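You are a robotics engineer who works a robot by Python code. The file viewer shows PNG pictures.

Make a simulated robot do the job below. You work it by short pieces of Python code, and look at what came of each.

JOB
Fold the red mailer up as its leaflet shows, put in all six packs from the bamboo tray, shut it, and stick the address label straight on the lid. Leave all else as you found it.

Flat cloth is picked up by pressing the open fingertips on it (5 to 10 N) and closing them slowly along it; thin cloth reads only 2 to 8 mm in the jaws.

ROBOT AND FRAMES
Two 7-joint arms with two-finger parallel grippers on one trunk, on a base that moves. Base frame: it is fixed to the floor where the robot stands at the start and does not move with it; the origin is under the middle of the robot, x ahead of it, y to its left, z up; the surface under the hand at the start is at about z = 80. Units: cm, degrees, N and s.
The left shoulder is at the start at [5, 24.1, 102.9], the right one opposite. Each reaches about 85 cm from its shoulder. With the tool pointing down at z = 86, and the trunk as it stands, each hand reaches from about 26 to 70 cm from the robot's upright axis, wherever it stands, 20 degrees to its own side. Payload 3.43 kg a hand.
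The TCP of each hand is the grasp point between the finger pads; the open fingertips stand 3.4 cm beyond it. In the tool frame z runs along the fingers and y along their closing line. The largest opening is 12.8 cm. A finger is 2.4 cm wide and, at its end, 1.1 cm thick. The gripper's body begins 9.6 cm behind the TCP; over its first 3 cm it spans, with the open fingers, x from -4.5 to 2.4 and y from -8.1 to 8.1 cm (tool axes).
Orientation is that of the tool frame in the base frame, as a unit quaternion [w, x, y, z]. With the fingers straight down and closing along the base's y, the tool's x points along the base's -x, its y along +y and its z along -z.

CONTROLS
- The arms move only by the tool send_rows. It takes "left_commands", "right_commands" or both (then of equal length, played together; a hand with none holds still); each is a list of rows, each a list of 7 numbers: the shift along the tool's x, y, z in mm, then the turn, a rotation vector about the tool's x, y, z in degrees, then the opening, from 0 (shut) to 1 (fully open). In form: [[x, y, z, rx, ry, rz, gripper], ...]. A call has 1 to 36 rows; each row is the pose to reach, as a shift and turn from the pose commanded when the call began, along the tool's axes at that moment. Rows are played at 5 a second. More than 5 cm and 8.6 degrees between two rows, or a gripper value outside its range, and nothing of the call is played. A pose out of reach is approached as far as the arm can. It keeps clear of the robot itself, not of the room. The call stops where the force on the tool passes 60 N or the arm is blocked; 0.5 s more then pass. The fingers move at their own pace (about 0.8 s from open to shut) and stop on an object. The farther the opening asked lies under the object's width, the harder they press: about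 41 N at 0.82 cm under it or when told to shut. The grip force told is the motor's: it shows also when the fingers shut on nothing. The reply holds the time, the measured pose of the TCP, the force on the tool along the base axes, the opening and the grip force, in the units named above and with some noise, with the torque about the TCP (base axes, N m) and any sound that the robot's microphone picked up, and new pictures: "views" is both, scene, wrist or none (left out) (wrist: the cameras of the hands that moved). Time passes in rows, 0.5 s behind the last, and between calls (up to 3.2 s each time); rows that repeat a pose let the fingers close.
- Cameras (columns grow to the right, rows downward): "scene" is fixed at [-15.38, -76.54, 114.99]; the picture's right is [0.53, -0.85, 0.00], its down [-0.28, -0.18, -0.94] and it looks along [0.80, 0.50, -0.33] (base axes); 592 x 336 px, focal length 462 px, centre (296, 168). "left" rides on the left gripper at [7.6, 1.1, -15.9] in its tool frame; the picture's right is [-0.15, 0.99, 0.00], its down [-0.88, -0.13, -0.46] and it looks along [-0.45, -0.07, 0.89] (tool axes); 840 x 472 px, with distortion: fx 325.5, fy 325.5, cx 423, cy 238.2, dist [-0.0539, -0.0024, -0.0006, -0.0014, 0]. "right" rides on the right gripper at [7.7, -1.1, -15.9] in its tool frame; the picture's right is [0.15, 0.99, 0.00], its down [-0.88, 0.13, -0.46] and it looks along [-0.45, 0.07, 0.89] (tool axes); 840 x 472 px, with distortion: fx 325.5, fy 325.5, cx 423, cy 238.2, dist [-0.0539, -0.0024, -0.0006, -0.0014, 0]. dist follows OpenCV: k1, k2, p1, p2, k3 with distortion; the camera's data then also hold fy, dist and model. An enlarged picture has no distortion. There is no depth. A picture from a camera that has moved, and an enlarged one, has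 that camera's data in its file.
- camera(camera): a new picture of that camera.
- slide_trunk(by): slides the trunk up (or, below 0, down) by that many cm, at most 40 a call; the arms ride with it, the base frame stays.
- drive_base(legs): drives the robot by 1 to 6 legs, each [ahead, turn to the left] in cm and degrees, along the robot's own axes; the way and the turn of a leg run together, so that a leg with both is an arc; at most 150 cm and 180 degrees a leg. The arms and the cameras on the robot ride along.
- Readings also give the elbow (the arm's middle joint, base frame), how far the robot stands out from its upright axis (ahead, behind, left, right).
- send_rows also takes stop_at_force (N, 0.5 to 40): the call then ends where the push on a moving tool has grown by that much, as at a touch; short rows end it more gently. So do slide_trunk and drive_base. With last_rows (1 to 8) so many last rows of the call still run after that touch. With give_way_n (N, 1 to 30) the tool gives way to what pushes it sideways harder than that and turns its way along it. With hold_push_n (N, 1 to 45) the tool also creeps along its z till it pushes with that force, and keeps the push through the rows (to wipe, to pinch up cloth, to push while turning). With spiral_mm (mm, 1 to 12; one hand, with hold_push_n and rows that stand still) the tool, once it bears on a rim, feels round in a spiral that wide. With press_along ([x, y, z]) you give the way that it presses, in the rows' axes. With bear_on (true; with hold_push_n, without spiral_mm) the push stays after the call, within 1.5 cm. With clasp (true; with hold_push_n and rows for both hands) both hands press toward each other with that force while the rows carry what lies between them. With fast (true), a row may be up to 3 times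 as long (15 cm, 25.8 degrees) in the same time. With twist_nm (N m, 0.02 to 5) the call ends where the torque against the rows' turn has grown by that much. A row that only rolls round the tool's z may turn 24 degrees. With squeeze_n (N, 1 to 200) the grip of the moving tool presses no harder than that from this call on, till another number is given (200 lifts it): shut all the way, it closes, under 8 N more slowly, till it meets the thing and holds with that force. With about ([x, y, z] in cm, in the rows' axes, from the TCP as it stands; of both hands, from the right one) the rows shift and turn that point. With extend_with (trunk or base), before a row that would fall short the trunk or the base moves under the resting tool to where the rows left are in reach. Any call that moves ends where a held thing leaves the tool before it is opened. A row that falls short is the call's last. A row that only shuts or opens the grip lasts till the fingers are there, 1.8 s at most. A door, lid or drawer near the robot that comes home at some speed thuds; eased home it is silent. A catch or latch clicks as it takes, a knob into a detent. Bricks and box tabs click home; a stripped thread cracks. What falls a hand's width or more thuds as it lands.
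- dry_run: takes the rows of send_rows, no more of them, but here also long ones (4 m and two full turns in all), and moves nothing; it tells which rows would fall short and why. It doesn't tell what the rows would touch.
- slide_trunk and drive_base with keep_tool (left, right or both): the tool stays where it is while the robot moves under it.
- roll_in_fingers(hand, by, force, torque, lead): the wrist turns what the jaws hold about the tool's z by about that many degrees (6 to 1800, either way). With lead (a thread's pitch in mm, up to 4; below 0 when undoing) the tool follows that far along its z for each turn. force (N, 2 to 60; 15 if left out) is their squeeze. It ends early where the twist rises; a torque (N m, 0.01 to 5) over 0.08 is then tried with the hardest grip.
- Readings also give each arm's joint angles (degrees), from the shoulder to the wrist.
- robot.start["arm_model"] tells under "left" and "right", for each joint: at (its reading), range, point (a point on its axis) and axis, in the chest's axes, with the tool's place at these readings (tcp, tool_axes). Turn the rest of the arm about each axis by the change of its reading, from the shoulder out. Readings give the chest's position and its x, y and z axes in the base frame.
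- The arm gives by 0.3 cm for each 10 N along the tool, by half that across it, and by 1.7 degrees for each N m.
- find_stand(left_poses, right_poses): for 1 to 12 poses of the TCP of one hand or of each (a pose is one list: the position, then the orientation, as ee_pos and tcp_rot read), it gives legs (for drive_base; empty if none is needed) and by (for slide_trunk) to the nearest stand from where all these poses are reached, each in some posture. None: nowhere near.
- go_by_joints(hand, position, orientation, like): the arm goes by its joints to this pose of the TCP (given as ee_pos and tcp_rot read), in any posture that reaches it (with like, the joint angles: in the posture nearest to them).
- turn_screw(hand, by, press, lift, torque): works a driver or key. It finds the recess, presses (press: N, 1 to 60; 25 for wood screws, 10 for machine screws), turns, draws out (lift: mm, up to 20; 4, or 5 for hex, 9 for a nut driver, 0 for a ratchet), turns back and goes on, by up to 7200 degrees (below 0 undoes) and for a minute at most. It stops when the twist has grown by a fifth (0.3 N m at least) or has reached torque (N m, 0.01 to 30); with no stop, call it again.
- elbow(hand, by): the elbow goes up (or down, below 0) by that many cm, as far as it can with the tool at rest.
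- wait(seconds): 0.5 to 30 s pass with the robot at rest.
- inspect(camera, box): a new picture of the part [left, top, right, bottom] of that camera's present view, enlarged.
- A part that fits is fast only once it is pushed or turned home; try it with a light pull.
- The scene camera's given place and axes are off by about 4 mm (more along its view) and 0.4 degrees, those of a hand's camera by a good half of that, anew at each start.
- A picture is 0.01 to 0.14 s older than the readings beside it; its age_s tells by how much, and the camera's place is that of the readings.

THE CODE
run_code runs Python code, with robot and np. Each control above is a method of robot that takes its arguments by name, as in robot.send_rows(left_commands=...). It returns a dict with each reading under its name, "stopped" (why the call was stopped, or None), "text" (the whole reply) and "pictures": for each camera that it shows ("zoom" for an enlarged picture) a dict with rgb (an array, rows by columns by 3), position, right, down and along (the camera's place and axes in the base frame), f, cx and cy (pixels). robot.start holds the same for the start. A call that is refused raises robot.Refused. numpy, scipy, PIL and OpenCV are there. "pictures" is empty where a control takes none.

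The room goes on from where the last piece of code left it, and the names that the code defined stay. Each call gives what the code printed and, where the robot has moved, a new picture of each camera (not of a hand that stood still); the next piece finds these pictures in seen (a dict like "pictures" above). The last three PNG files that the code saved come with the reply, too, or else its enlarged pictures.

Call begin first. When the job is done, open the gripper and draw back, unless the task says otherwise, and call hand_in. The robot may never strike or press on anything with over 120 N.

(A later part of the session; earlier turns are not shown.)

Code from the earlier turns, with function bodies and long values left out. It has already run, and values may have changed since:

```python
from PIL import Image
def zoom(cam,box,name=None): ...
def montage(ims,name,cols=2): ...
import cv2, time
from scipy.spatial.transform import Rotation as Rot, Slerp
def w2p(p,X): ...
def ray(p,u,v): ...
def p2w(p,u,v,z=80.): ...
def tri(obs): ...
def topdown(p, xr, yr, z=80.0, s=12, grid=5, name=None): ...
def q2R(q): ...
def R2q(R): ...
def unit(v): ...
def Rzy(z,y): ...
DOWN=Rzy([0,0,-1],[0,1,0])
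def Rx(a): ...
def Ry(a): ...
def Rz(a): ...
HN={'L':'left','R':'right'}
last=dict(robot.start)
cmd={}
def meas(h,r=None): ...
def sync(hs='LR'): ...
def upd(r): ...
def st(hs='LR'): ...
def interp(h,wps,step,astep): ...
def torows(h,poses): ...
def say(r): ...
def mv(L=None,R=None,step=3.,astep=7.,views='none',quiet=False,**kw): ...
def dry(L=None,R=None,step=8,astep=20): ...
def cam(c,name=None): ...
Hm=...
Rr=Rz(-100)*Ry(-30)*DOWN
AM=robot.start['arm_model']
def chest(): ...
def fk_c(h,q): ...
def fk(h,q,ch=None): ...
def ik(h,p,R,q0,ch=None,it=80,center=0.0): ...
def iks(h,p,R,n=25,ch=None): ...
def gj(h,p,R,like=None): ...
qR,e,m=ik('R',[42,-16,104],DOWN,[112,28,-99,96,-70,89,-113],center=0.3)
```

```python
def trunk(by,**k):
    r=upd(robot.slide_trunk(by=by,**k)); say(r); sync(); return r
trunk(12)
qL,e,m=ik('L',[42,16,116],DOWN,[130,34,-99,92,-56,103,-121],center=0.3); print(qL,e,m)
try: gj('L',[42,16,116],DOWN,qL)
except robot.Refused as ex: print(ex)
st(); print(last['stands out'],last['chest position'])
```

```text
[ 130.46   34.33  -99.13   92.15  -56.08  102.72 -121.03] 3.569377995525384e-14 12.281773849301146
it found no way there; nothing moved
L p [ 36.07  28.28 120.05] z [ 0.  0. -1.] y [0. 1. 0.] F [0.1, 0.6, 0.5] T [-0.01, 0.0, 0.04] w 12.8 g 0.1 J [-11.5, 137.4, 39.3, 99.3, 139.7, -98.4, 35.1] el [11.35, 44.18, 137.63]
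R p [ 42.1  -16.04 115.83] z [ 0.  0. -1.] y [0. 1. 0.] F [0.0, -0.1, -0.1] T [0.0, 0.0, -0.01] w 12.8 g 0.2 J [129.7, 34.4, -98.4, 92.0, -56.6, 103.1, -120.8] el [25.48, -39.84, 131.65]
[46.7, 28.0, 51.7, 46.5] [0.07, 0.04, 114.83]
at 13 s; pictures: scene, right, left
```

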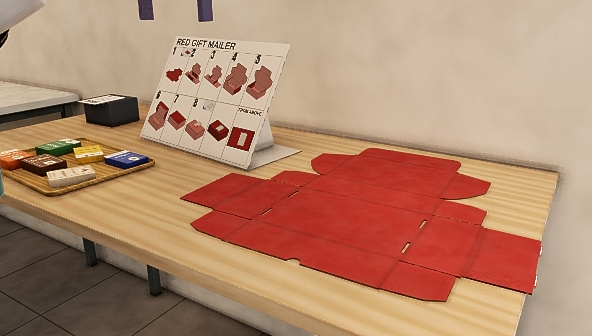

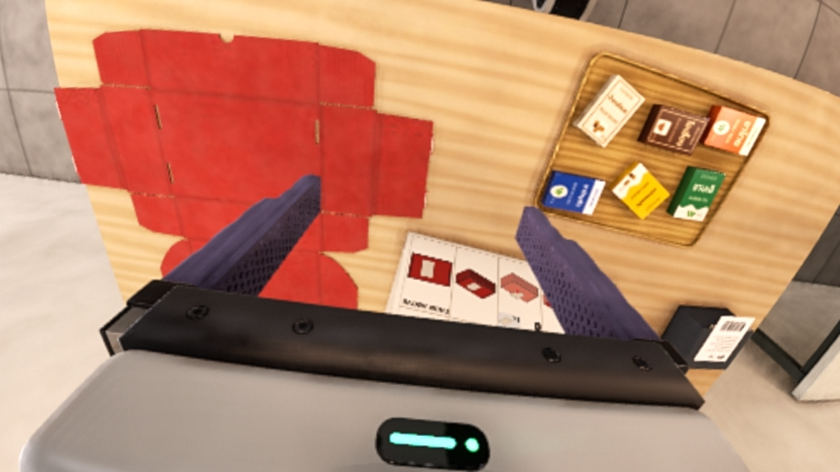

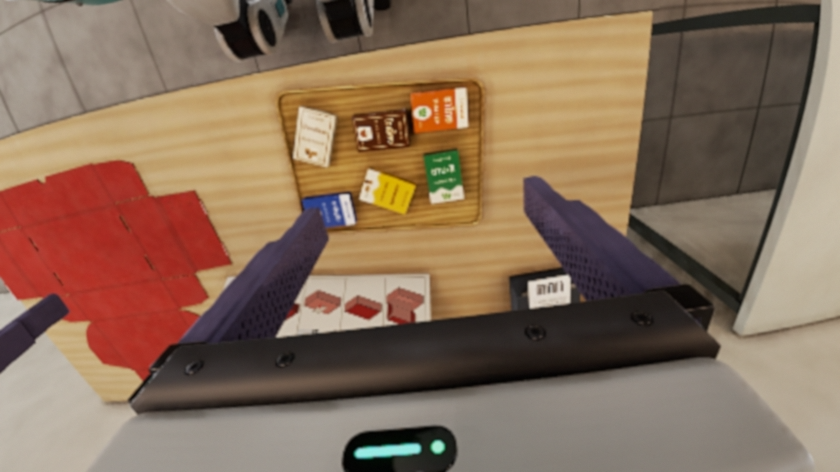

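```python
def gq(h,q):
    t,Rm,pts=fk(h,q); return gj(h,t,Rot.from_matrix(Rm),q)
for q in ([0,95,20,100,115,-90,10],[120,85,-100,100,115,-90,10],[128,35,-96,92,122,-104,60]):
    t,Rm,pts=fk('L',q); print(t,Rm[:,2],pts[3])
try:
    for q in ([0,95,20,100,115,-90,10],[120,85,-100,100,115,-90,10],[128,35,-96,92,122,-104,60]):
        gq('L',q); st('L')
except robot.Refused as ex: print(ex)
```

```text
[ 40.73  42.88 106.63] [ 0.24 -0.34 -0.91] [  6.95  54.97 118.21]
[ 42.    39.76 105.77] [ 0.21 -0.39 -0.89] [  9.29  54.86 116.86]
[ 42.3   16.18 115.95] [ 0.   -0.01 -1.  ] [ 26.12  40.29 130.99]
L p [ 40.7   42.9  106.65] z [ 0.24 -0.34 -0.91] y [ 0.13  0.94 -0.32] F [-0.1, 0.8, 1.6] T [0.0, 0.0, 0.02] w 12.8 g 0.0 J [-3.3, 95.1, 23.0, 99.5, 115.1, -90.1, 9.8] el [7.03, 54.77, 118.46]
L p [ 42.05  39.83 105.96] z [ 0.21 -0.4  -0.89] y [ 0.2   0.91 -0.36] F [1.1, -1.0, -0.1] T [0.0, 0.08, -0.04] w 12.8 g 0.1 J [93.6, 85.2, -73.1, 100.2, 113.1, -90.9, 10.1] el [9.22, 54.81, 116.96]
L p [ 42.21  16.24 116.91] z [ 0.01 -0.01 -1.  ] y [-0.01  1.   -0.01] F [-0.3, 0.6, 0.0] T [0.0, 0.0, -0.01] w 12.8 g 0.1 J [125.2, 35.3, -92.4, 92.2, 120.1, -105.9, 61.2] el [26.51, 40.69, 130.96]
at 22 s; pictures: scene, left
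```

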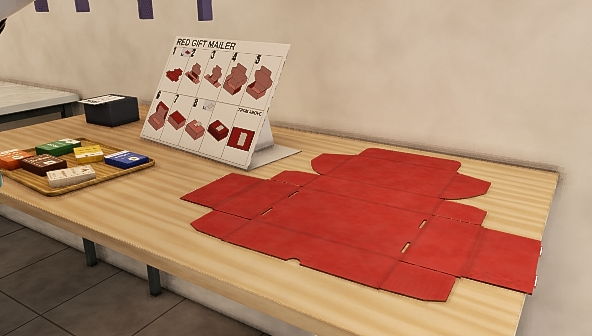

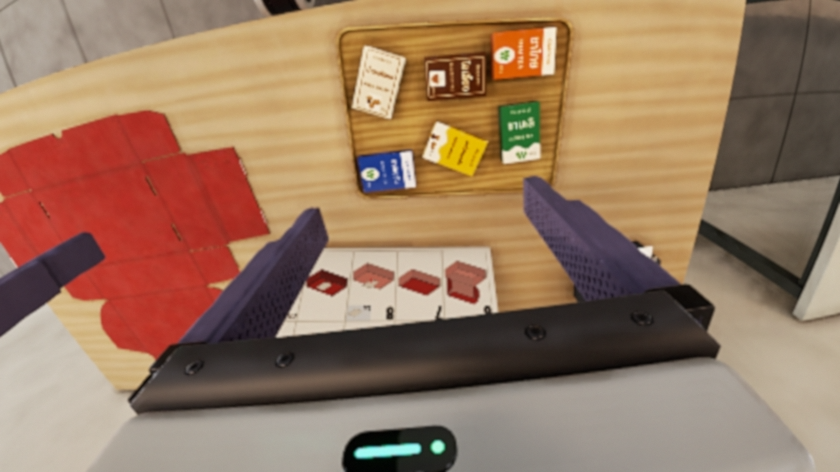

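```python
TRAYpic={'L':seen['left']}
def drive(legs,**k):
    r=upd(robot.drive_base(legs=[[float(a),float(b)] for a,b in legs],**k)); say(r); sync(); print(last['robot x, y, heading'],last['stands out']); return r
drive([[-12,0],[0,-90],[43,0],[0,90],[8,0]]); st()
```

```text
[-5.68, -43.17, 0.8] [46.8, 28.0, 46.7, 46.8]
L p [ 36.41 -26.19 116.79] z [ 0.   -0.01 -1.  ] y [-0.02  1.   -0.01] F [0.3, -0.3, 0.5] T [0.04, 0.02, 0.01] w 12.8 g 0.1 J [125.1, 35.5, -92.2, 92.4, 120.0, -105.9, 61.2] el [20.28, -1.99, 131.2]
R p [ 36.65 -58.39 116.02] z [ 0.  0. -1.] y [-0.01  1.    0.  ] F [0.5, -0.7, 0.3] T [-0.01, -0.02, 0.02] w 12.8 g 0.1 J [129.0, 35.0, -98.7, 93.7, -57.3, 101.9, -120.3] el [20.71, -82.98, 132.42]
at 35 s; pictures: scene, right, left
```

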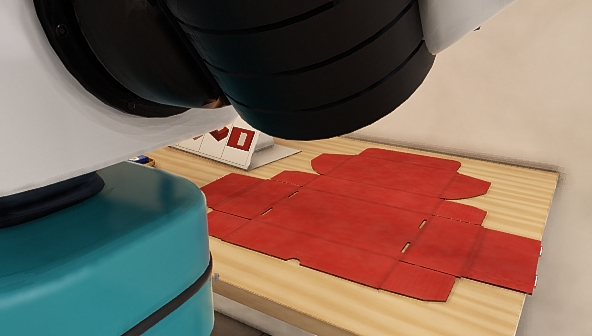

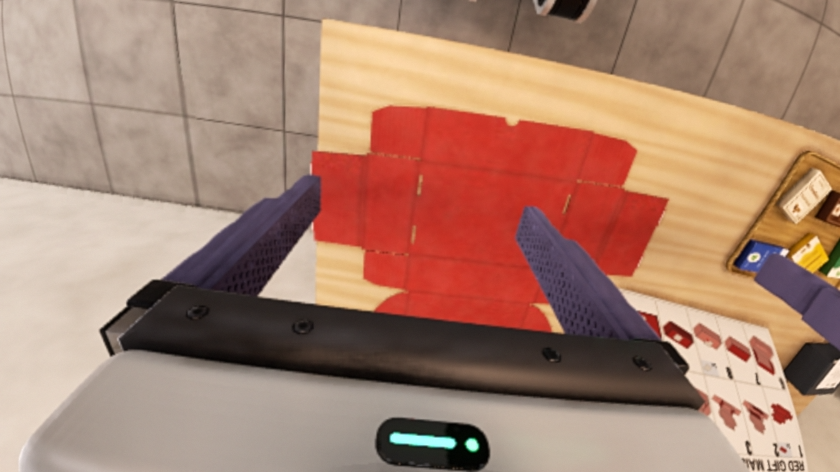

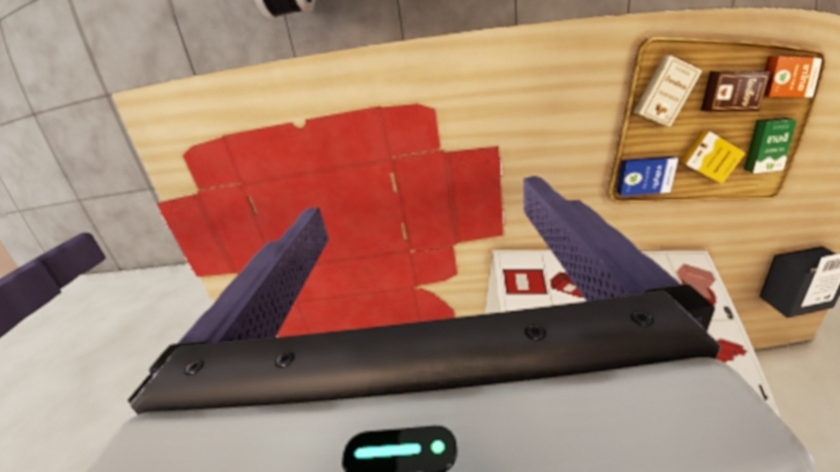

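```python
drive([[6,0]])
Rv=Ry(-5)*DOWN
r=mv(L=[([50,-38,114],Rv)],R=[([42,-66,114],DOWN)],quiet=True); st()
pA=cam('left')
topdown(pA,(28,72),(-78,-10),z=80.3,s=20,name='a.png')
pB=cam('right')
topdown(pB,(28,72),(-78,-10),z=80.3,s=20,name='b.png')
```

```text
[0.7, -43.21, 1.1] [46.8, 28.0, 46.7, 46.8]
L p [ 50.04 -37.92 114.02] z [ 0.09  0.   -1.  ] y [-0.  1.  0.] F [0.1, 0.2, -0.3] T [-0.01, -0.02, 0.02] w 12.8 g 0.0 J [119.5, 12.4, -94.1, 71.6, 112.4, -98.8, 59.1] el [31.83, -13.84, 131.04]
R p [ 41.98 -66.03 114.1 ] z [ 0. -0. -1.] y [0. 1. 0.] F [-0.2, -0.7, -0.6] T [-0.02, 0.01, 0.0] w 12.8 g 0.1 J [129.3, 48.0, -100.6, 100.4, -60.9, 103.7, -125.5] el [23.32, -88.25, 129.65]
at 37 s; pictures: scene, right, left, a.png, b.png
```

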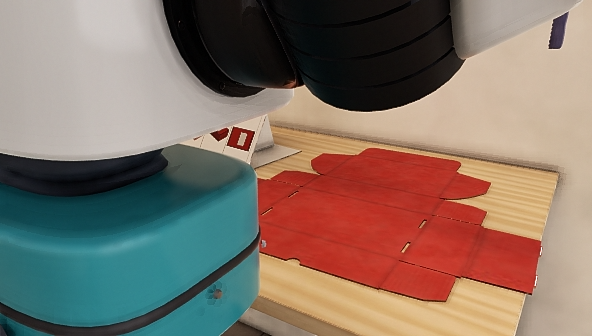

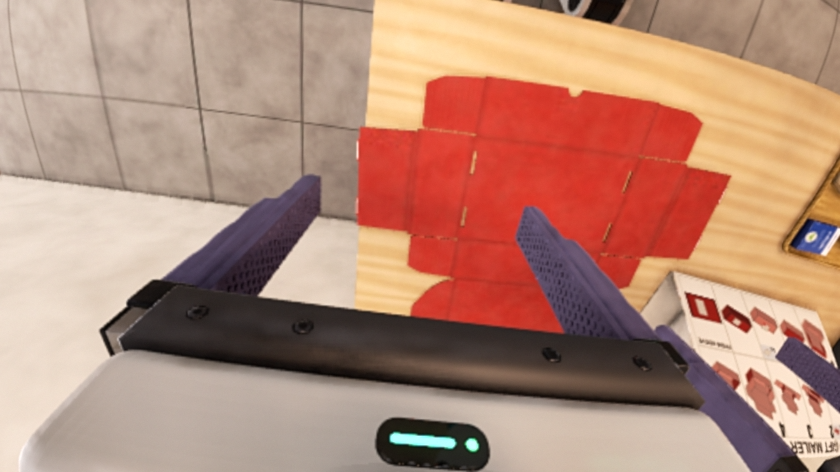

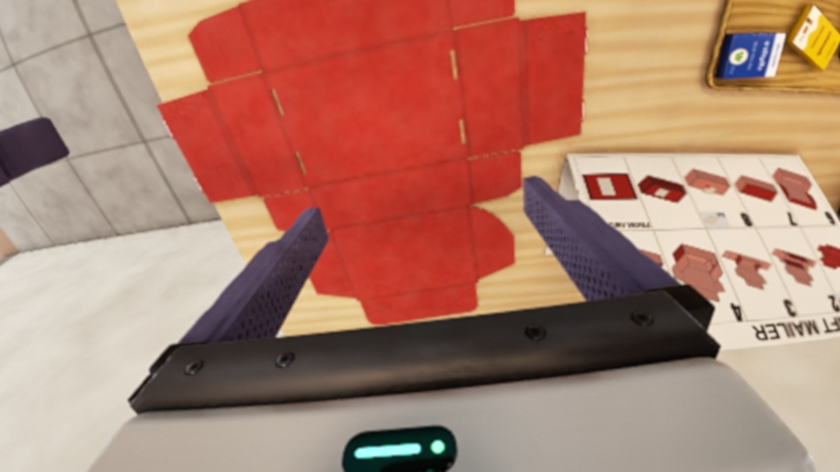

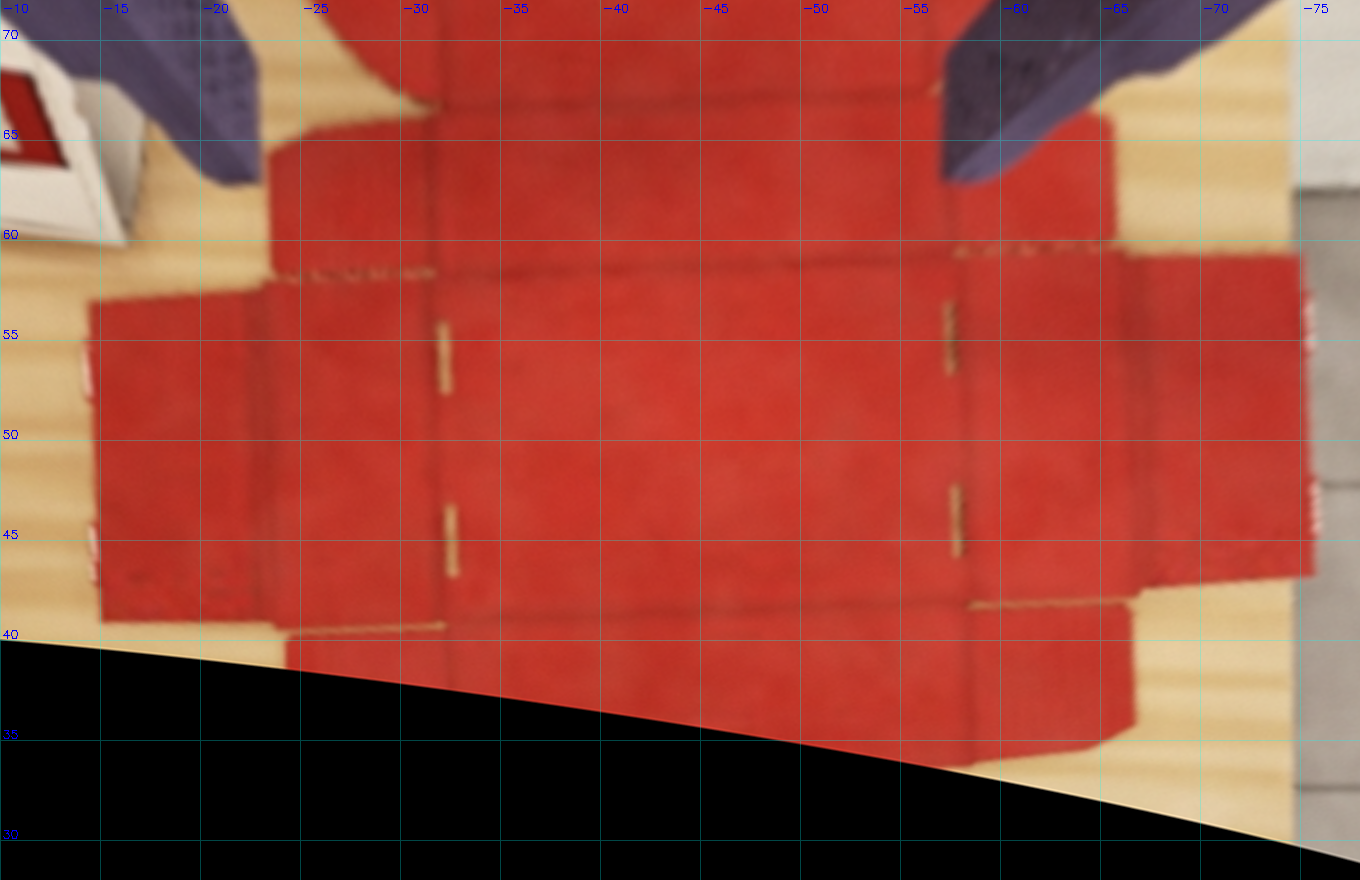

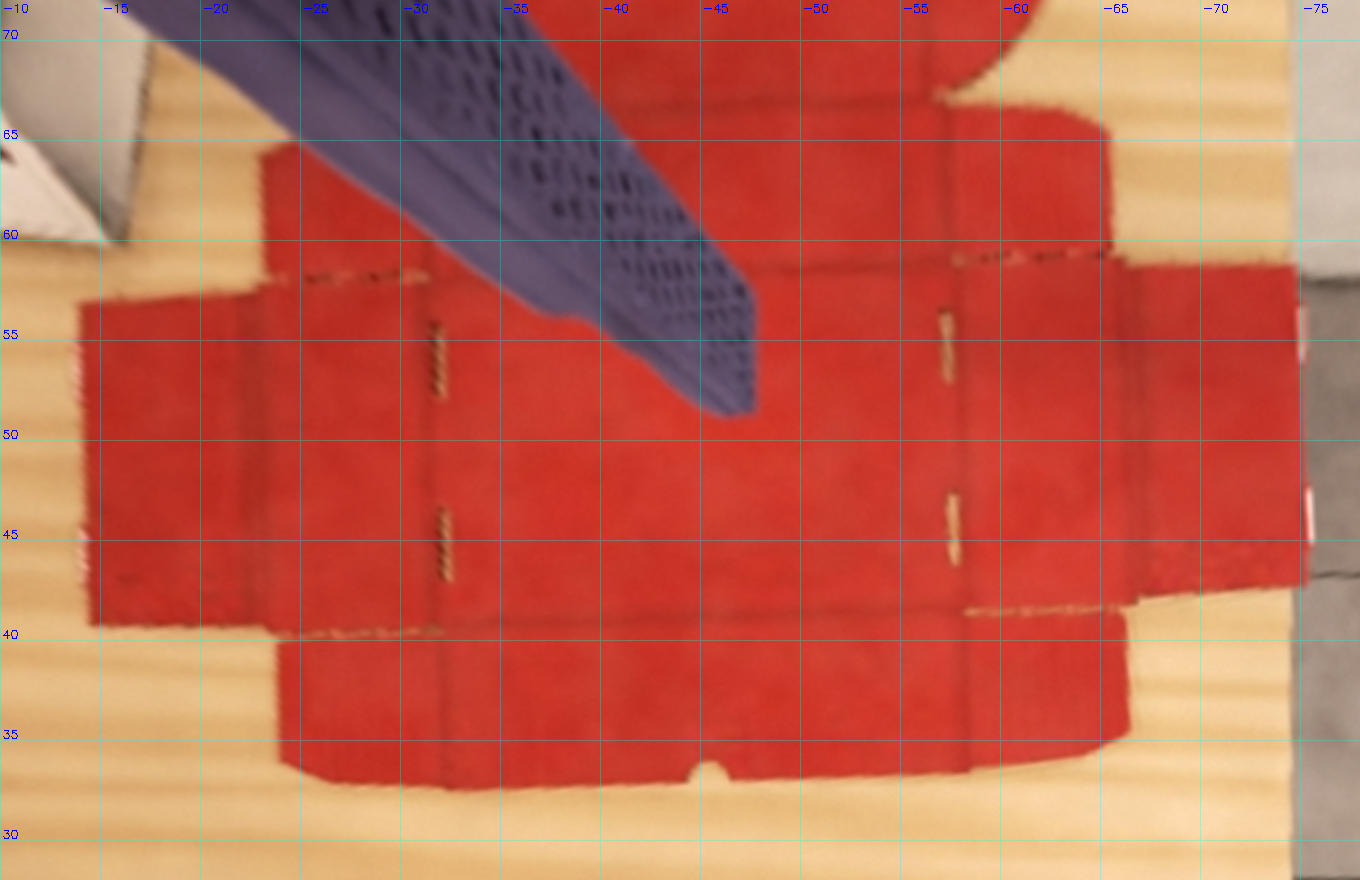

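```python
ims=[zoom('scene',b)['rgb'] for b in ([270,240,370,296],[370,255,470,311],[460,235,560,300],[400,160,500,216])]
montage(ims,'a.png')
topdown(pA,(55,100),(-78,-10),z=80.3,s=16,name='b.png')
```

```text
at 37 s; pictures: a.png, b.png
```

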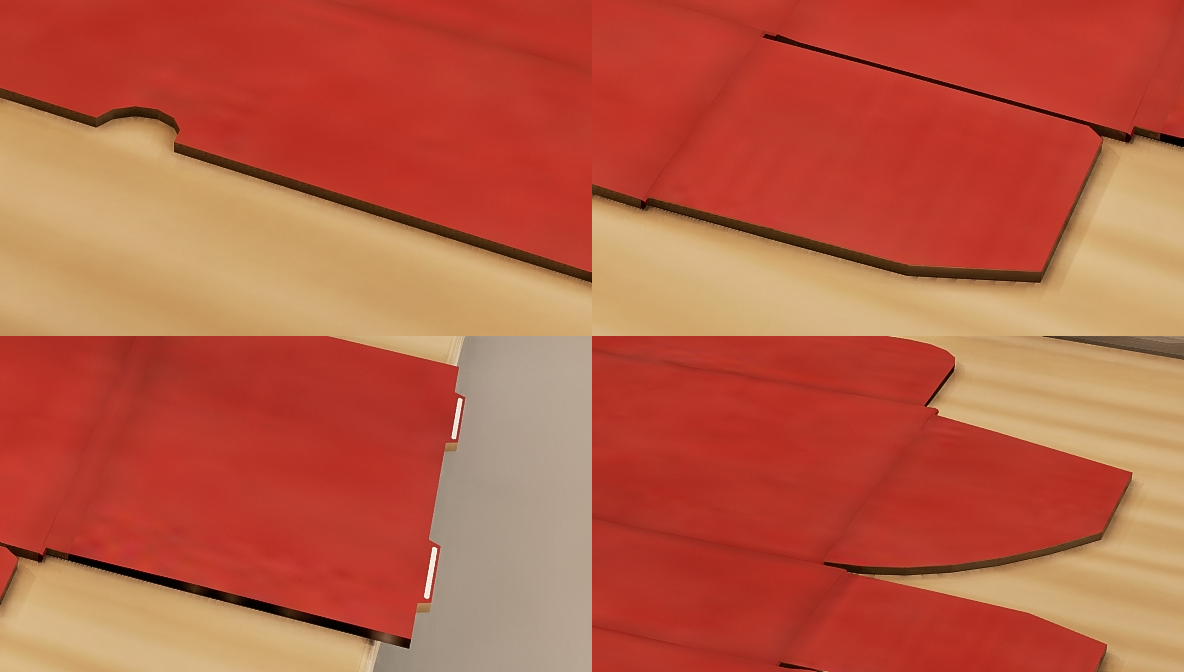

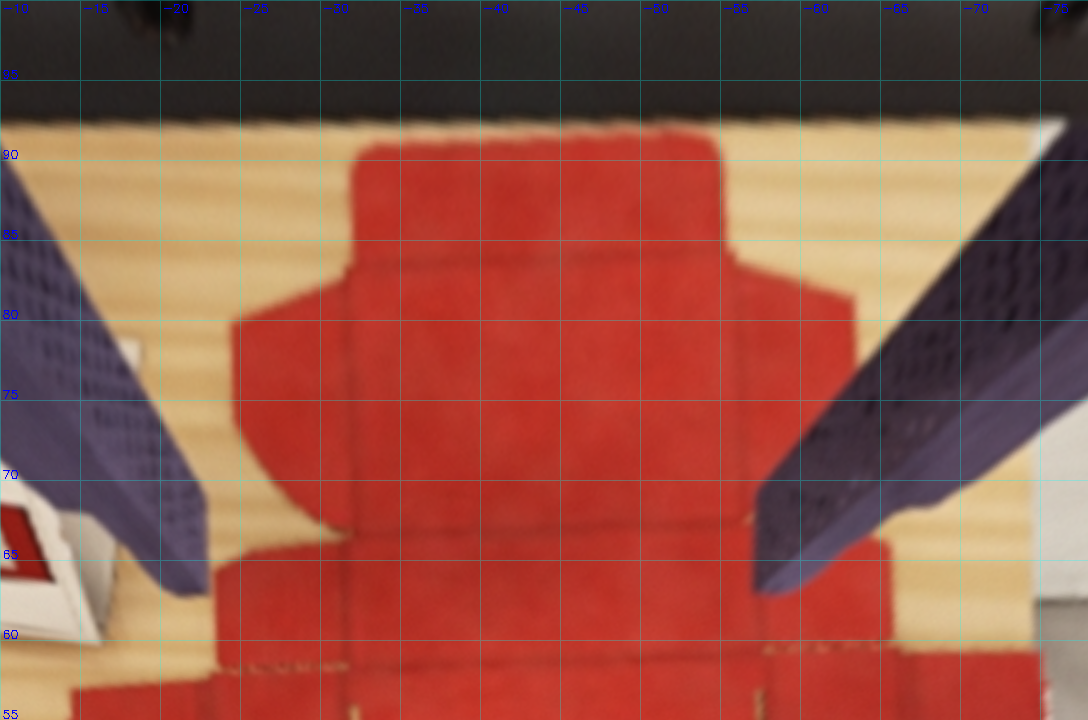

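```python
BOX={'c':np.array([49.8,-44.8,80.0]),'a':2.0}
HW,HL,HH=8.65,13.35,8.3
def B(u,v,z=0.): return BOX['c']+Rz(BOX['a']).apply([u,v,z])
def BR(R): return Rz(BOX['a'])*R
def toB(p): return Rz(-BOX['a']).apply(np.asarray(p,float)-BOX['c'])
def at(P,R,pt=(0,0,3.4)): return np.asarray(P,float)-R.apply(pt)
def q(h): return np.array(last[HN[h]+'_joint angles'])
def sim(h,wps,verbose=True):
    qq=q(h); mm=999; me=0
    for p,R,g in interp(h,wps,4,12):
        qq,e,m=ik(h,p,R,qq,it=20,center=0.15); mm=min(mm,m); me=max(me,e)
    if verbose: print('sim',h,np.round(qq),'minmargin',round(mm),'err',round(me,2),'elbow',fk(h,qq)[2][3],'wrist',fk(h,qq)[2][5])
    return qq,mm,me
RL=BR(Rx(-20)*Rz(-90)*DOWN); print(RL.as_matrix())
RR=BR(Ry(-4)*Rz(90)*DOWN); print(RR.as_matrix())
pLh=at(B(2,9,4),RL); pRh=at(B(-17.95,-5,4),RR,(0,4.5,3.4))
print(pLh,pRh)
wl=[(pLh+[0,3,12],RL,0),(pLh,RL,0)]; wr=[(pRh+[0,-5,12],RR,9/12.8),(pRh,RR,9/12.8)]
sim('L',wl); sim('R',wr); dry(L=wl,R=wr);
```

```text
[[-0.03  1.    0.01]
 [ 0.94  0.03 -0.34]
 [-0.34 -0.   -0.94]]
[[ 0.03 -1.    0.07]
 [-1.   -0.03  0.  ]
 [-0.   -0.07 -1.  ]]
[ 51.44 -34.57  87.19] [ 36.28 -50.28  87.71]
sim L [ 78.  32. -84.  87.  91. -73. -37.] minmargin 20 err 0.0 elbow [ 31.63  -3.66 110.26] wrist [ 51.16 -26.5  109.36]
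sim R [  99.   27. -109.  121.  -94.   74. -172.] minmargin 0 err 4.66 elbow [ 34.16 -79.14 119.82] wrist [ 34.64 -50.33 111.24]
dry 7 right hand would fall short: row 5, 6, 7 (row 5: joint 6, 7 at its end (1 is at the shoulder); short by 3.1 cm and 15.0 degrees; another posture of the arm reaches the last pose; with extend_with the robot looks for a place from which the rows are in reach)
at 37 s; pictures: scene
```

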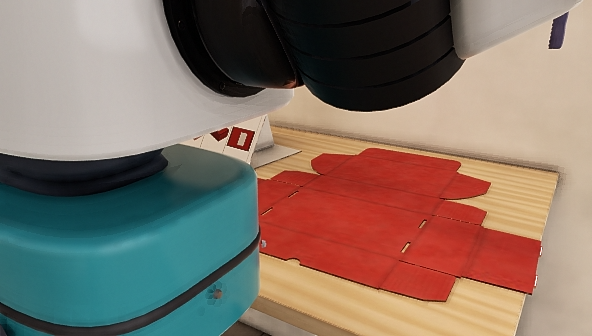

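```python
mv(L=[([42,-15,114],DOWN)],quiet=True)
qq=q('R'); qf=qq.copy(); qf[4]+=180; qf[5]*=-1; qf[6]+=180; print(qf)
try: gq('R',qf)
except robot.Refused as ex:
    print(ex)
    for qs in ([110,50,-100,80,-60,5,-125],[110,50,-100,80,118,-5,55],qf):
        t,Rm,pts=fk('R',qs); print(t)
st()
```

```text
[ 129.3   47.9 -100.6  100.3  119.2 -103.7   54.5]
L p [ 41.91 -14.9  114.06] z [ 0. -0. -1.] y [0. 1. 0.] F [0.2, -0.4, 0.7] T [0.03, 0.02, -0.02] w 12.8 g 0.0 J [124.1, 52.5, -94.6, 98.4, 114.4, -108.7, 48.1] el [22.16, 4.94, 127.19]
R p [ 41.92 -65.87 114.04] z [ 0.  0. -1.] y [0. 1. 0.] F [-0.2, -0.2, 0.1] T [0.0, -0.04, 0.01] w 12.8 g 0.1 J [126.5, 48.3, -96.9, 100.5, 117.9, -105.2, 55.5] el [24.42, -88.41, 128.82]
at 45 s; pictures: scene, left
```

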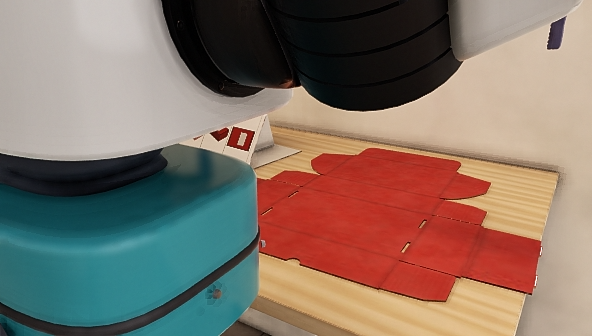

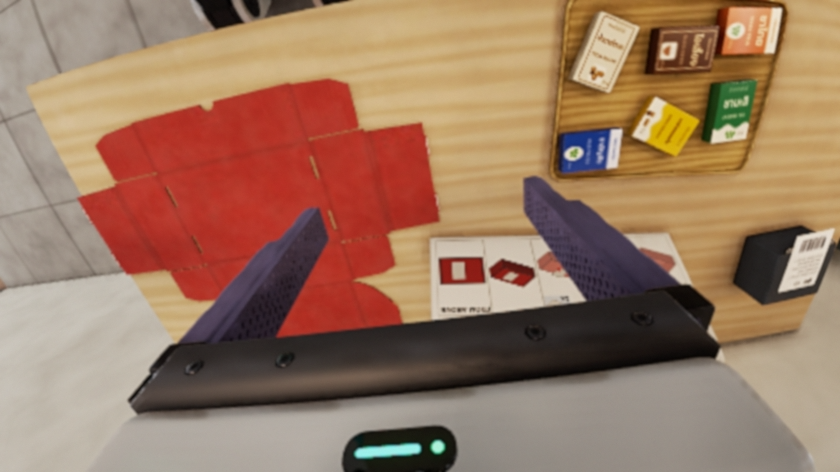

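```python
def go(L=None,R=None,**k):
    r=dry_ok(L,R)
    if not r: return None
    k.setdefault('quiet',True)
    return mv(L=L,R=R,**k)
def dry_ok(L=None,R=None):
    for step,astep in ((4,10),(6,15),(10,25),(20,45)):
        P={}
        if L is not None: P['L']=interp('L',L,step,astep)
        if R is not None: P['R']=interp('R',R,step,astep)
        n=max(len(v) for v in P.values())
        if n<=36: break
    if n>36:
        idx=np.linspace(0,n-1,36).round().astype(int)
    else: idx=range(n)
    for h in P: P[h]+= [P[h][-1]]*(n-len(P[h])); P[h]=[P[h][i] for i in idx]
    r=robot.dry_run(**{HN[h]+'_commands':torows(h,P[h]) for h in P})
    if 'every row is in reach' in r['text']: return True
    print('DRY FAIL',n,r['text']); raise RuntimeError('dry fail')
go(L=wl,R=wr); st()
```

```text
L p [ 51.28 -34.43  87.09] z [ 0.01 -0.34 -0.94] y [ 1.    0.04 -0.  ] F [0.4, -0.4, -1.2] T [-0.01, 0.01, 0.0] w 0.04 g 29.0 J [84.5, 32.3, -94.5, 86.7, 97.9, -66.0, -37.2] el [32.04, -3.59, 113.38]
R p [ 36.22 -50.33  87.85] z [ 0.07 -0.   -1.  ] y [-1.   -0.03 -0.07] F [1.1, -0.4, -0.6] T [0.0, -0.01, 0.05] w 8.99 g 0.1 J [94.6, 28.3, -104.6, 120.6, 83.3, -77.6, 2.0] el [34.13, -79.68, 118.06]
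at 50 s; pictures: scene, right, left
```

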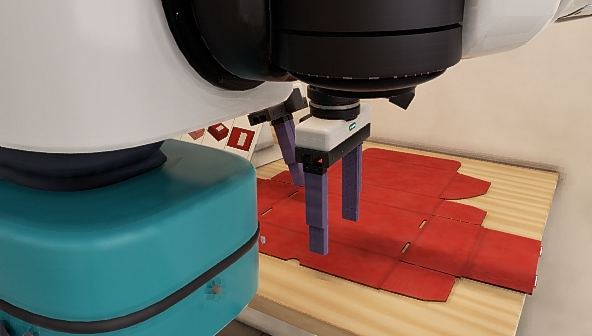

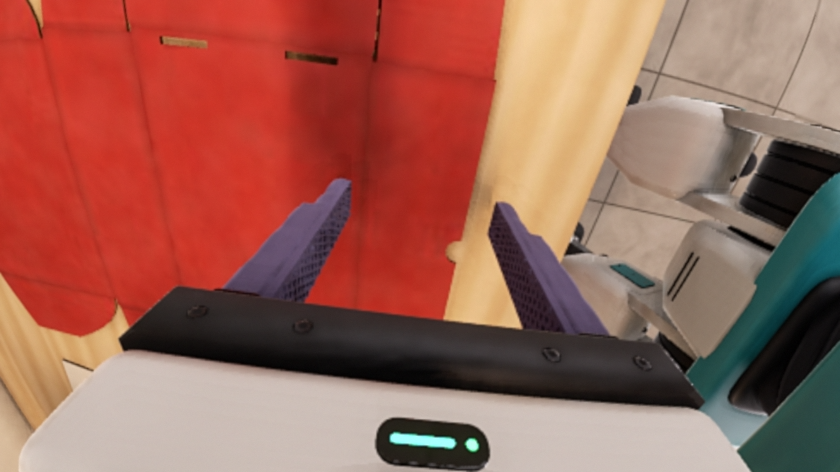

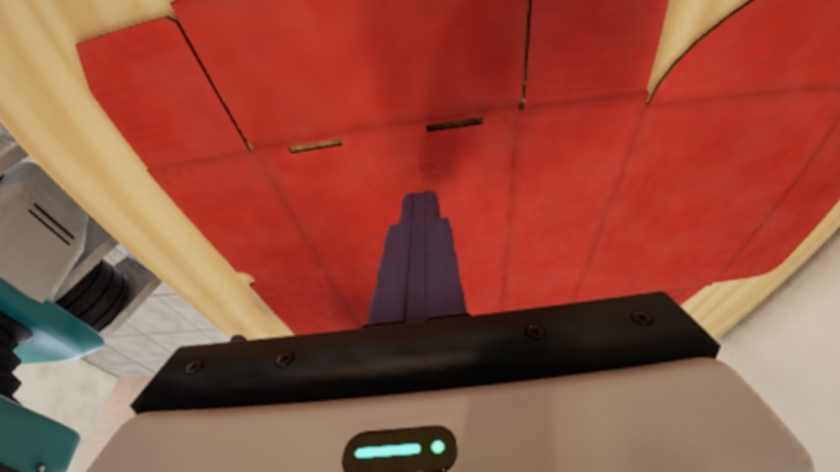

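```python
def tip(h,pt=(0,0,3.4)):
    p,R=meas(h); return p+R.apply(pt)
def touch(h,d,F=3.,step=0.3,**k):
    p,R,g=cmd[h]; return mv(**{h:[(p+np.asarray(d,float),R,g)]},step=step,stop_at_force=F,quiet=True,**k)
def rel(h,d,g=None,**k):
    p,R,g0=cmd[h]; k.setdefault('quiet',True); return mv(**{h:[(p+np.asarray(d,float),R,g0 if g is None else g)]},**k)
def bear(h,F=12.,n=6):
    p,R,g=cmd[h]; d=R.inv().apply([0,0,-1])
    return mv(**{h:[(p,R,g)]*n},hold_push_n=F,bear_on=True,press_along=[float(x) for x in d])
rel('L',[0,0,-2]); touch('L',[0,0,-2.5]); st('L'); print(tip('L',(-1.2,0,3.4)),tip('L',(1.2,0,3.4)))
bear('L',15); st('L')
rel('R',[0,0,-2.5]); touch('R',[0,0,-2.5],F=2,step=0.15); st('R'); print(tip('R',(0,4.5,3.4)),tip('R',(0,5.6,3.4)))
```

```text
>> left joints allow a turn about the tool's z of: [130.0, -210.0] | stopped in row 7 (left hand): the force on the tool changed by as much as was asked; the commanded pose now lies on the row's line, as far along as the tool got
STOPPED stopped in row 7 (left hand): the force on the tool changed by as much as was asked; the commanded pose now lies on the row's line, as far along as the tool got
L p [ 51.41 -34.47  83.96] z [ 0.01 -0.34 -0.94] y [ 1.    0.04 -0.  ] F [-0.8, 0.5, 1.3] T [0.03, 0.02, 0.03] w 0.04 g 29.6 J [80.9, 31.3, -95.1, 84.6, 95.7, -63.5, -38.5] el [31.98, -4.22, 112.07]
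[ 51.49 -36.76  81.18] [ 51.41 -34.51  80.35]
>> left joints allow a turn about the tool's z of: [130.0, -210.0]
L p [ 51.38 -34.49  83.94] z [ 0.01 -0.34 -0.94] y [1.   0.04 0.  ] F [-1.3, 3.0, 14.9] T [0.1, 0.03, 0.04] w 0.04 g 29.4 J [80.7, 31.3, -95.0, 84.6, 95.4, -63.4, -38.4] el [31.82, -4.3, 111.26]
>> right joints allow a turn about the tool's z of: [190.0, -170.0] | stopped in row 13 (right hand): the force on the tool changed by as much as was asked; the commanded pose now lies on the row's line, as far along as the tool got
STOPPED stopped in row 13 (right hand): the force on the tool changed by as much as was asked; the commanded pose now lies on the row's line, as far along as the tool got
R p [ 36.18 -50.31  83.75] z [ 0.07 -0.   -1.  ] y [-1.   -0.03 -0.07] F [0.1, 0.6, 1.0] T [-0.01, 0.0, -0.01] w 8.99 g 0.0 J [89.9, 27.4, -107.8, 118.5, 77.2, -74.7, 2.3] el [34.42, -79.14, 115.93]
[ 31.92 -50.46  80.05] [ 30.83 -50.5   79.98]
at 58 s; pictures: scene, right, left
```

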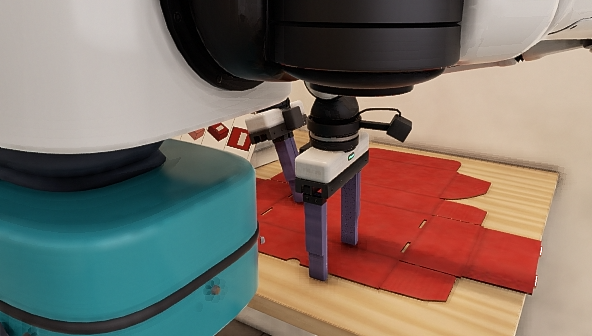

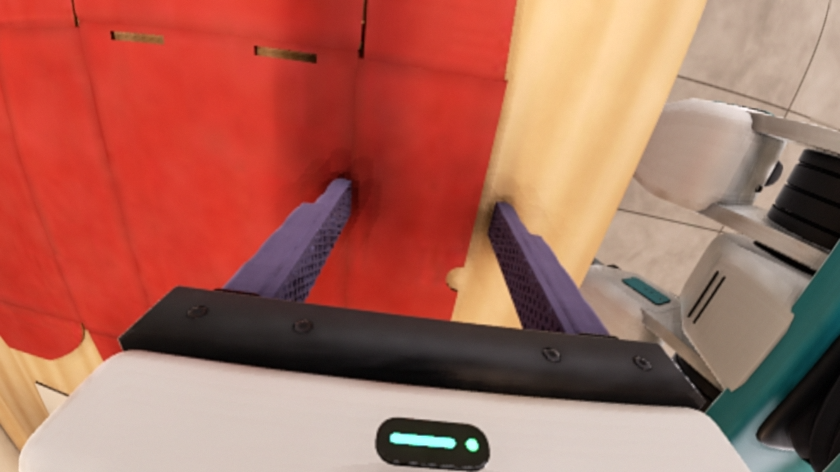

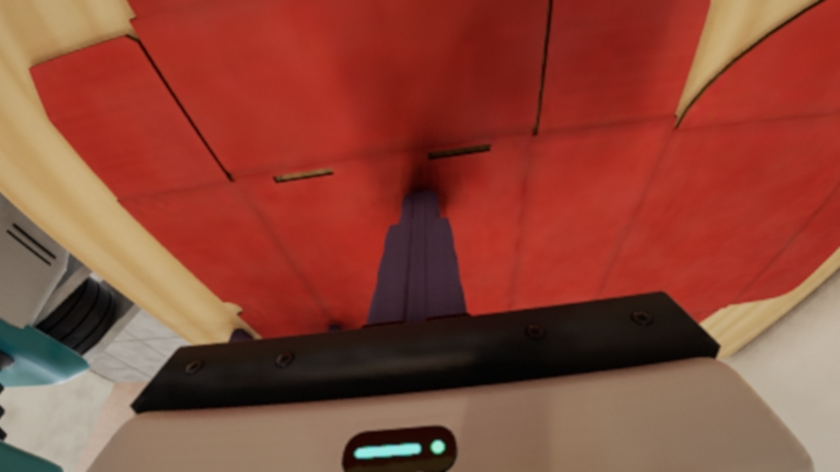

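```python
_say=say
def say(r):
    t=r['text']; keep=[l for l in t.split('\n') if not any(l.startswith(k) for k in ('left_','right_','clock','trunk travel','robot x','stands out','chest','left joints allow','right joints allow'))]
    s=' | '.join(k[:200] for k in keep if k.strip() and not k.startswith('stopped in row'))
    if s: print('>>',s)
U=Rz(BOX['a']).apply([1,0,0]); V=Rz(BOX['a']).apply([0,1,0])
rel('R',[0,0,0.05])
touch('R',U*1.8,F=4,step=0.12); st(); print(toB(tip('R',(0,4.5,3.4))))
zoom('right',[420,150,600,300],'a.png');
```

```text
STOPPED stopped in row 15 (right hand): the force on the tool changed by as much as was asked; the commanded pose now lies on the row's line, as far along as the tool got
L p [ 51.45 -34.61  83.83] z [ 0.02 -0.35 -0.94] y [1.   0.04 0.01] F [0.3, 2.5, 14.3] T [0.07, -0.04, 0.02] w 0.04 g 29.5 J [80.6, 31.3, -94.9, 84.6, 95.3, -63.1, -38.5] el [32.05, -4.08, 111.62]
R p [ 37.8  -50.2   83.84] z [ 0.06 -0.   -1.  ] y [-1.   -0.04 -0.06] F [0.0, -0.3, -0.6] T [-0.01, 0.01, -0.01] w 8.99 g 0.0 J [89.9, 27.3, -107.1, 115.6, 78.6, -74.7, -0.8] el [34.28, -79.02, 115.65]
[-16.46  -4.99   0.16]
at 62 s; pictures: scene, right, a.png
```

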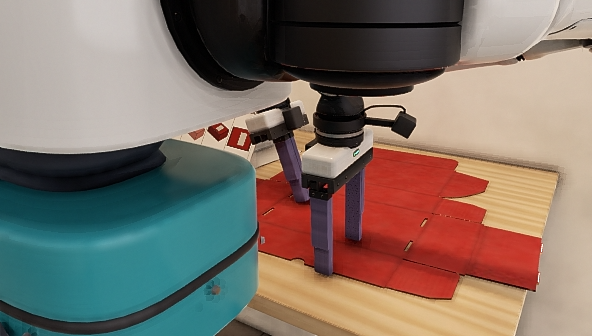

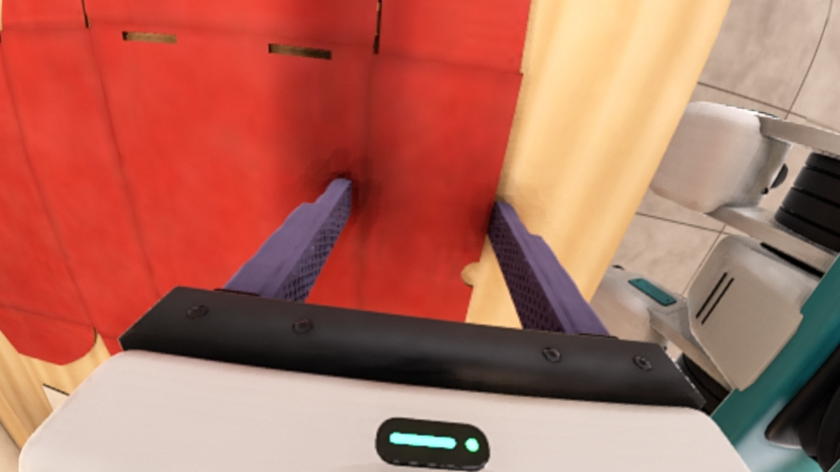

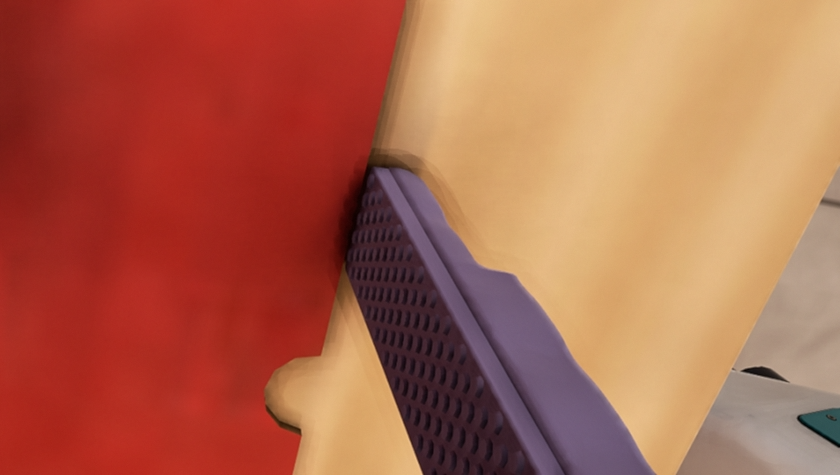

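```python
ANG=dict(F=0,Bk=0,lid=0,tuck=0,dL=0,dR=0,eFL=0,eFR=0,eBL=0,eBR=0,sL=0,sR=0,pL=0,pR=0,iL=0,iR=0)
def T4(R=None,p=(0,0,0)):
    T=np.eye(4); T[:3,3]=p
    if R is not None: T[:3,:3]=R.as_matrix()
    return T
def hinge(Tp,org,yaw,ang): return Tp@T4(Rz(yaw),(org[0],org[1],0))@T4(Ry(-ang))
def panels(A=None,box=None):
    A={**ANG,**(A or {})}; box=box or BOX
    T0=T4(Rz(box['a']),box['c']+[0,0,0.3]); P={}
    rect=lambda l,w:[(0,-w),(l,-w),(l,w),(0,w)]
    P['base']=(T0,[(-HW,-HL),(HW,-HL),(HW,HL),(-HW,HL)])
    for i,(a,b) in enumerate([(1,1),(1,-1),(-1,1),(-1,-1)]):
        P['slot%d'%i]=(T0,[(a*2.8,b*12.35),(a*6.4,b*12.35),(a*6.4,b*12.9),(a*2.8,b*12.9)])
    TF=hinge(T0,(-HW,0),180,A['F']); P['F']=(TF,rect(8.3,13.0))
    TB=hinge(T0,(HW,0),0,A['Bk']); P['Bk']=(TB,rect(8.3,13.0))
    def ear(s): return [(0,s*0.3),(8.2,s*0.3),(8.2,s*6.5),(5.8,s*7.8),(0,s*8.1)]
    P['eFL']=(hinge(TF,(0,-13),-90,A['eFL']),ear(1)); P['eFR']=(hinge(TF,(0,13),90,A['eFR']),ear(-1))
    P['eBL']=(hinge(TB,(0,13),90,A['eBL']),ear(-1)); P['eBR']=(hinge(TB,(0,-13),-90,A['eBR']),ear(1))
    TL=hinge(TB,(8.3,0),0,A['lid']); P['lid']=(TL,rect(16.9,12.25))
    P['tuck']=(hinge(TL,(16.9,0),0,A['tuck']),[(0,-11.55),(6.2,-11.55),(7.6,-10),(7.6,10),(6.2,11.55),(0,11.55)])
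    def dust(s): return [(0,s*0.3),(1.5,s*0.5),(3.5,s*1.9),(5.7,s*4.4),(7.4,s*7.8),(7.4,s*13.8),(0,s*16.3)]
    P['dL']=(hinge(TL,(0,12.25),90,A['dL']),dust(-1)); P['dR']=(hinge(TL,(0,-12.25),-90,A['dR']),dust(1))
    for s,n in ((1,'L'),(-1,'R')):
        TS=hinge(T0,(0,s*HL),90*s,A['s'+n]); P['s'+n]=(TS,rect(8.3,8.6))
        TP=hinge(TS,(8.3,0),0,A['p'+n]); P['p'+n]=(TP,rect(0.8,8.3))
        P['i'+n]=(hinge(TP,(0.8,0),0,A['i'+n]),[(0,-8.3),(7.9,-8.05),(7.9,8.05),(0,8.3)])
    return P
def pp(P,k,x,y,z=0): return (P[k][0]@np.array([x,y,z,1.]))[:3]
def over(p,A=None,box=None,only=None,sc=1,col=(0,255,255)):
    im=np.ascontiguousarray(p['rgb']).copy()
    if sc!=1: im=cv2.resize(im,None,fx=sc,fy=sc,interpolation=cv2.INTER_CUBIC)
    for k,(T,poly) in panels(A,box).items():
        if only and k not in only: continue
        X=np.array([(T@[x,y,0,1])[:3] for x,y in poly+[poly[0]]])
        for a,b in zip(X[:-1],X[1:]):
            uv=w2p(p,np.linspace(a,b,10))*sc-0.5
            for c,d in zip(uv[:-1],uv[1:]):
                if min(c.min(),d.min())>-3000 and max(c.max(),d.max())<6000: cv2.line(im,tuple(np.round(c*16).astype(int).tolist()),tuple(np.round(d*16).astype(int).tolist()),col,1,cv2.LINE_AA,4)
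    return im
from scipy.optimize import least_squares
def fitbox(obs,z=80.3):
    # obs: (p,u,v,(bu,bv))
    W=np.array([p2w(p,u,v,z)[:2] for p,u,v,b in obs]); Bp=np.array([o[3] for o in obs],float)
    f=lambda x:((Rz(x[2]).apply(np.c_[Bp,np.zeros(len(Bp))])[:,:2]+x[:2])-W).ravel()
    s=least_squares(f,[BOX['c'][0],BOX['c'][1],BOX['a']]); print('fit',s.x,'res',s.fun); return s.x
def setbox(x):
    global U,V
    BOX['c']=np.array([x[0],x[1],80.]); BOX['a']=float(x[2]); U=Rz(BOX['a']).apply([1,0,0]); V=Rz(BOX['a']).apply([0,1,0])
def slots(p,show=False):
    # find the slots near where the model expects them
    out=[]; s=20
    for a,b in [(1,1),(1,-1),(-1,1),(-1,-1)]:
        c=B(a*4.6,b*12.62,0.3)
        uv=w2p(p,np.array([c+U*2.5,c-U*2.5]))
        if uv.min()<3 or uv[:,0].max()>p['rgb'].shape[1]-3 or uv[:,1].max()>p['rgb'].shape[0]-3: continue
        im=topdown(p,(c[0]-4,c[0]+4),(c[1]-3,c[1]+3),z=80.3,s=s,grid=0).astype(float)
        red=(im[...,0]>1.9*im[...,1])&(im[...,0]>0.55*np.median(im[...,0]))
        n,lab,stt,cen=cv2.connectedComponentsWithStats((~red).astype(np.uint8))
        for i in range(1,n):
            x,y,w,h,ar=stt[i]
            if 62<h<84 and w<34 and ar>250 and x>0 and y>0 and x+w<im.shape[1] and y+h<im.shape[0]:
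                out.append((np.array([c[0]+4-(y+h/2)/s,c[1]+3-cen[i][0]/s]),(a*4.6,b*12.62)))
    return out
def autobox(ps,apply=True):
    o=sum([slots(p) for p in ps],[]); print('slots',len(o))
    if len(o)<2: return None
    W=np.array([a for a,b in o]); Bp=np.array([b for a,b in o])
    f=lambda x:((Rz(x[2]).apply(np.c_[Bp,np.zeros(len(Bp))])[:,:2]+x[:2])-W).ravel()
    s=least_squares(f,[BOX['c'][0],BOX['c'][1],BOX['a']]); print('fit',s.x,'res',s.fun)
    if apply: setbox(s.x)
    return s.x
autobox([pA],False); autobox([pB],False)
pl,pr=cam('left'),cam('right'); autobox([pl,pr])
montage([over(pl),over(pr)],'a.png'); Image.fromarray(over(cam('scene'),sc=2)).save('b.png')
```

```text
slots 3
fit [ 50.04 -44.99   2.26] res [ 0.01 -0.01 -0.01 -0.02  0.    0.03]
slots 2
fit [ 49.69 -44.88   1.91] res [ 0.03  0.   -0.03 -0.  ]
slots 4
fit [ 50.   -45.01   3.01] res [ 0.05  0.01 -0.07  0.03  0.12 -0.05 -0.1   0.01]
at 62 s; pictures: a.png, b.png
```

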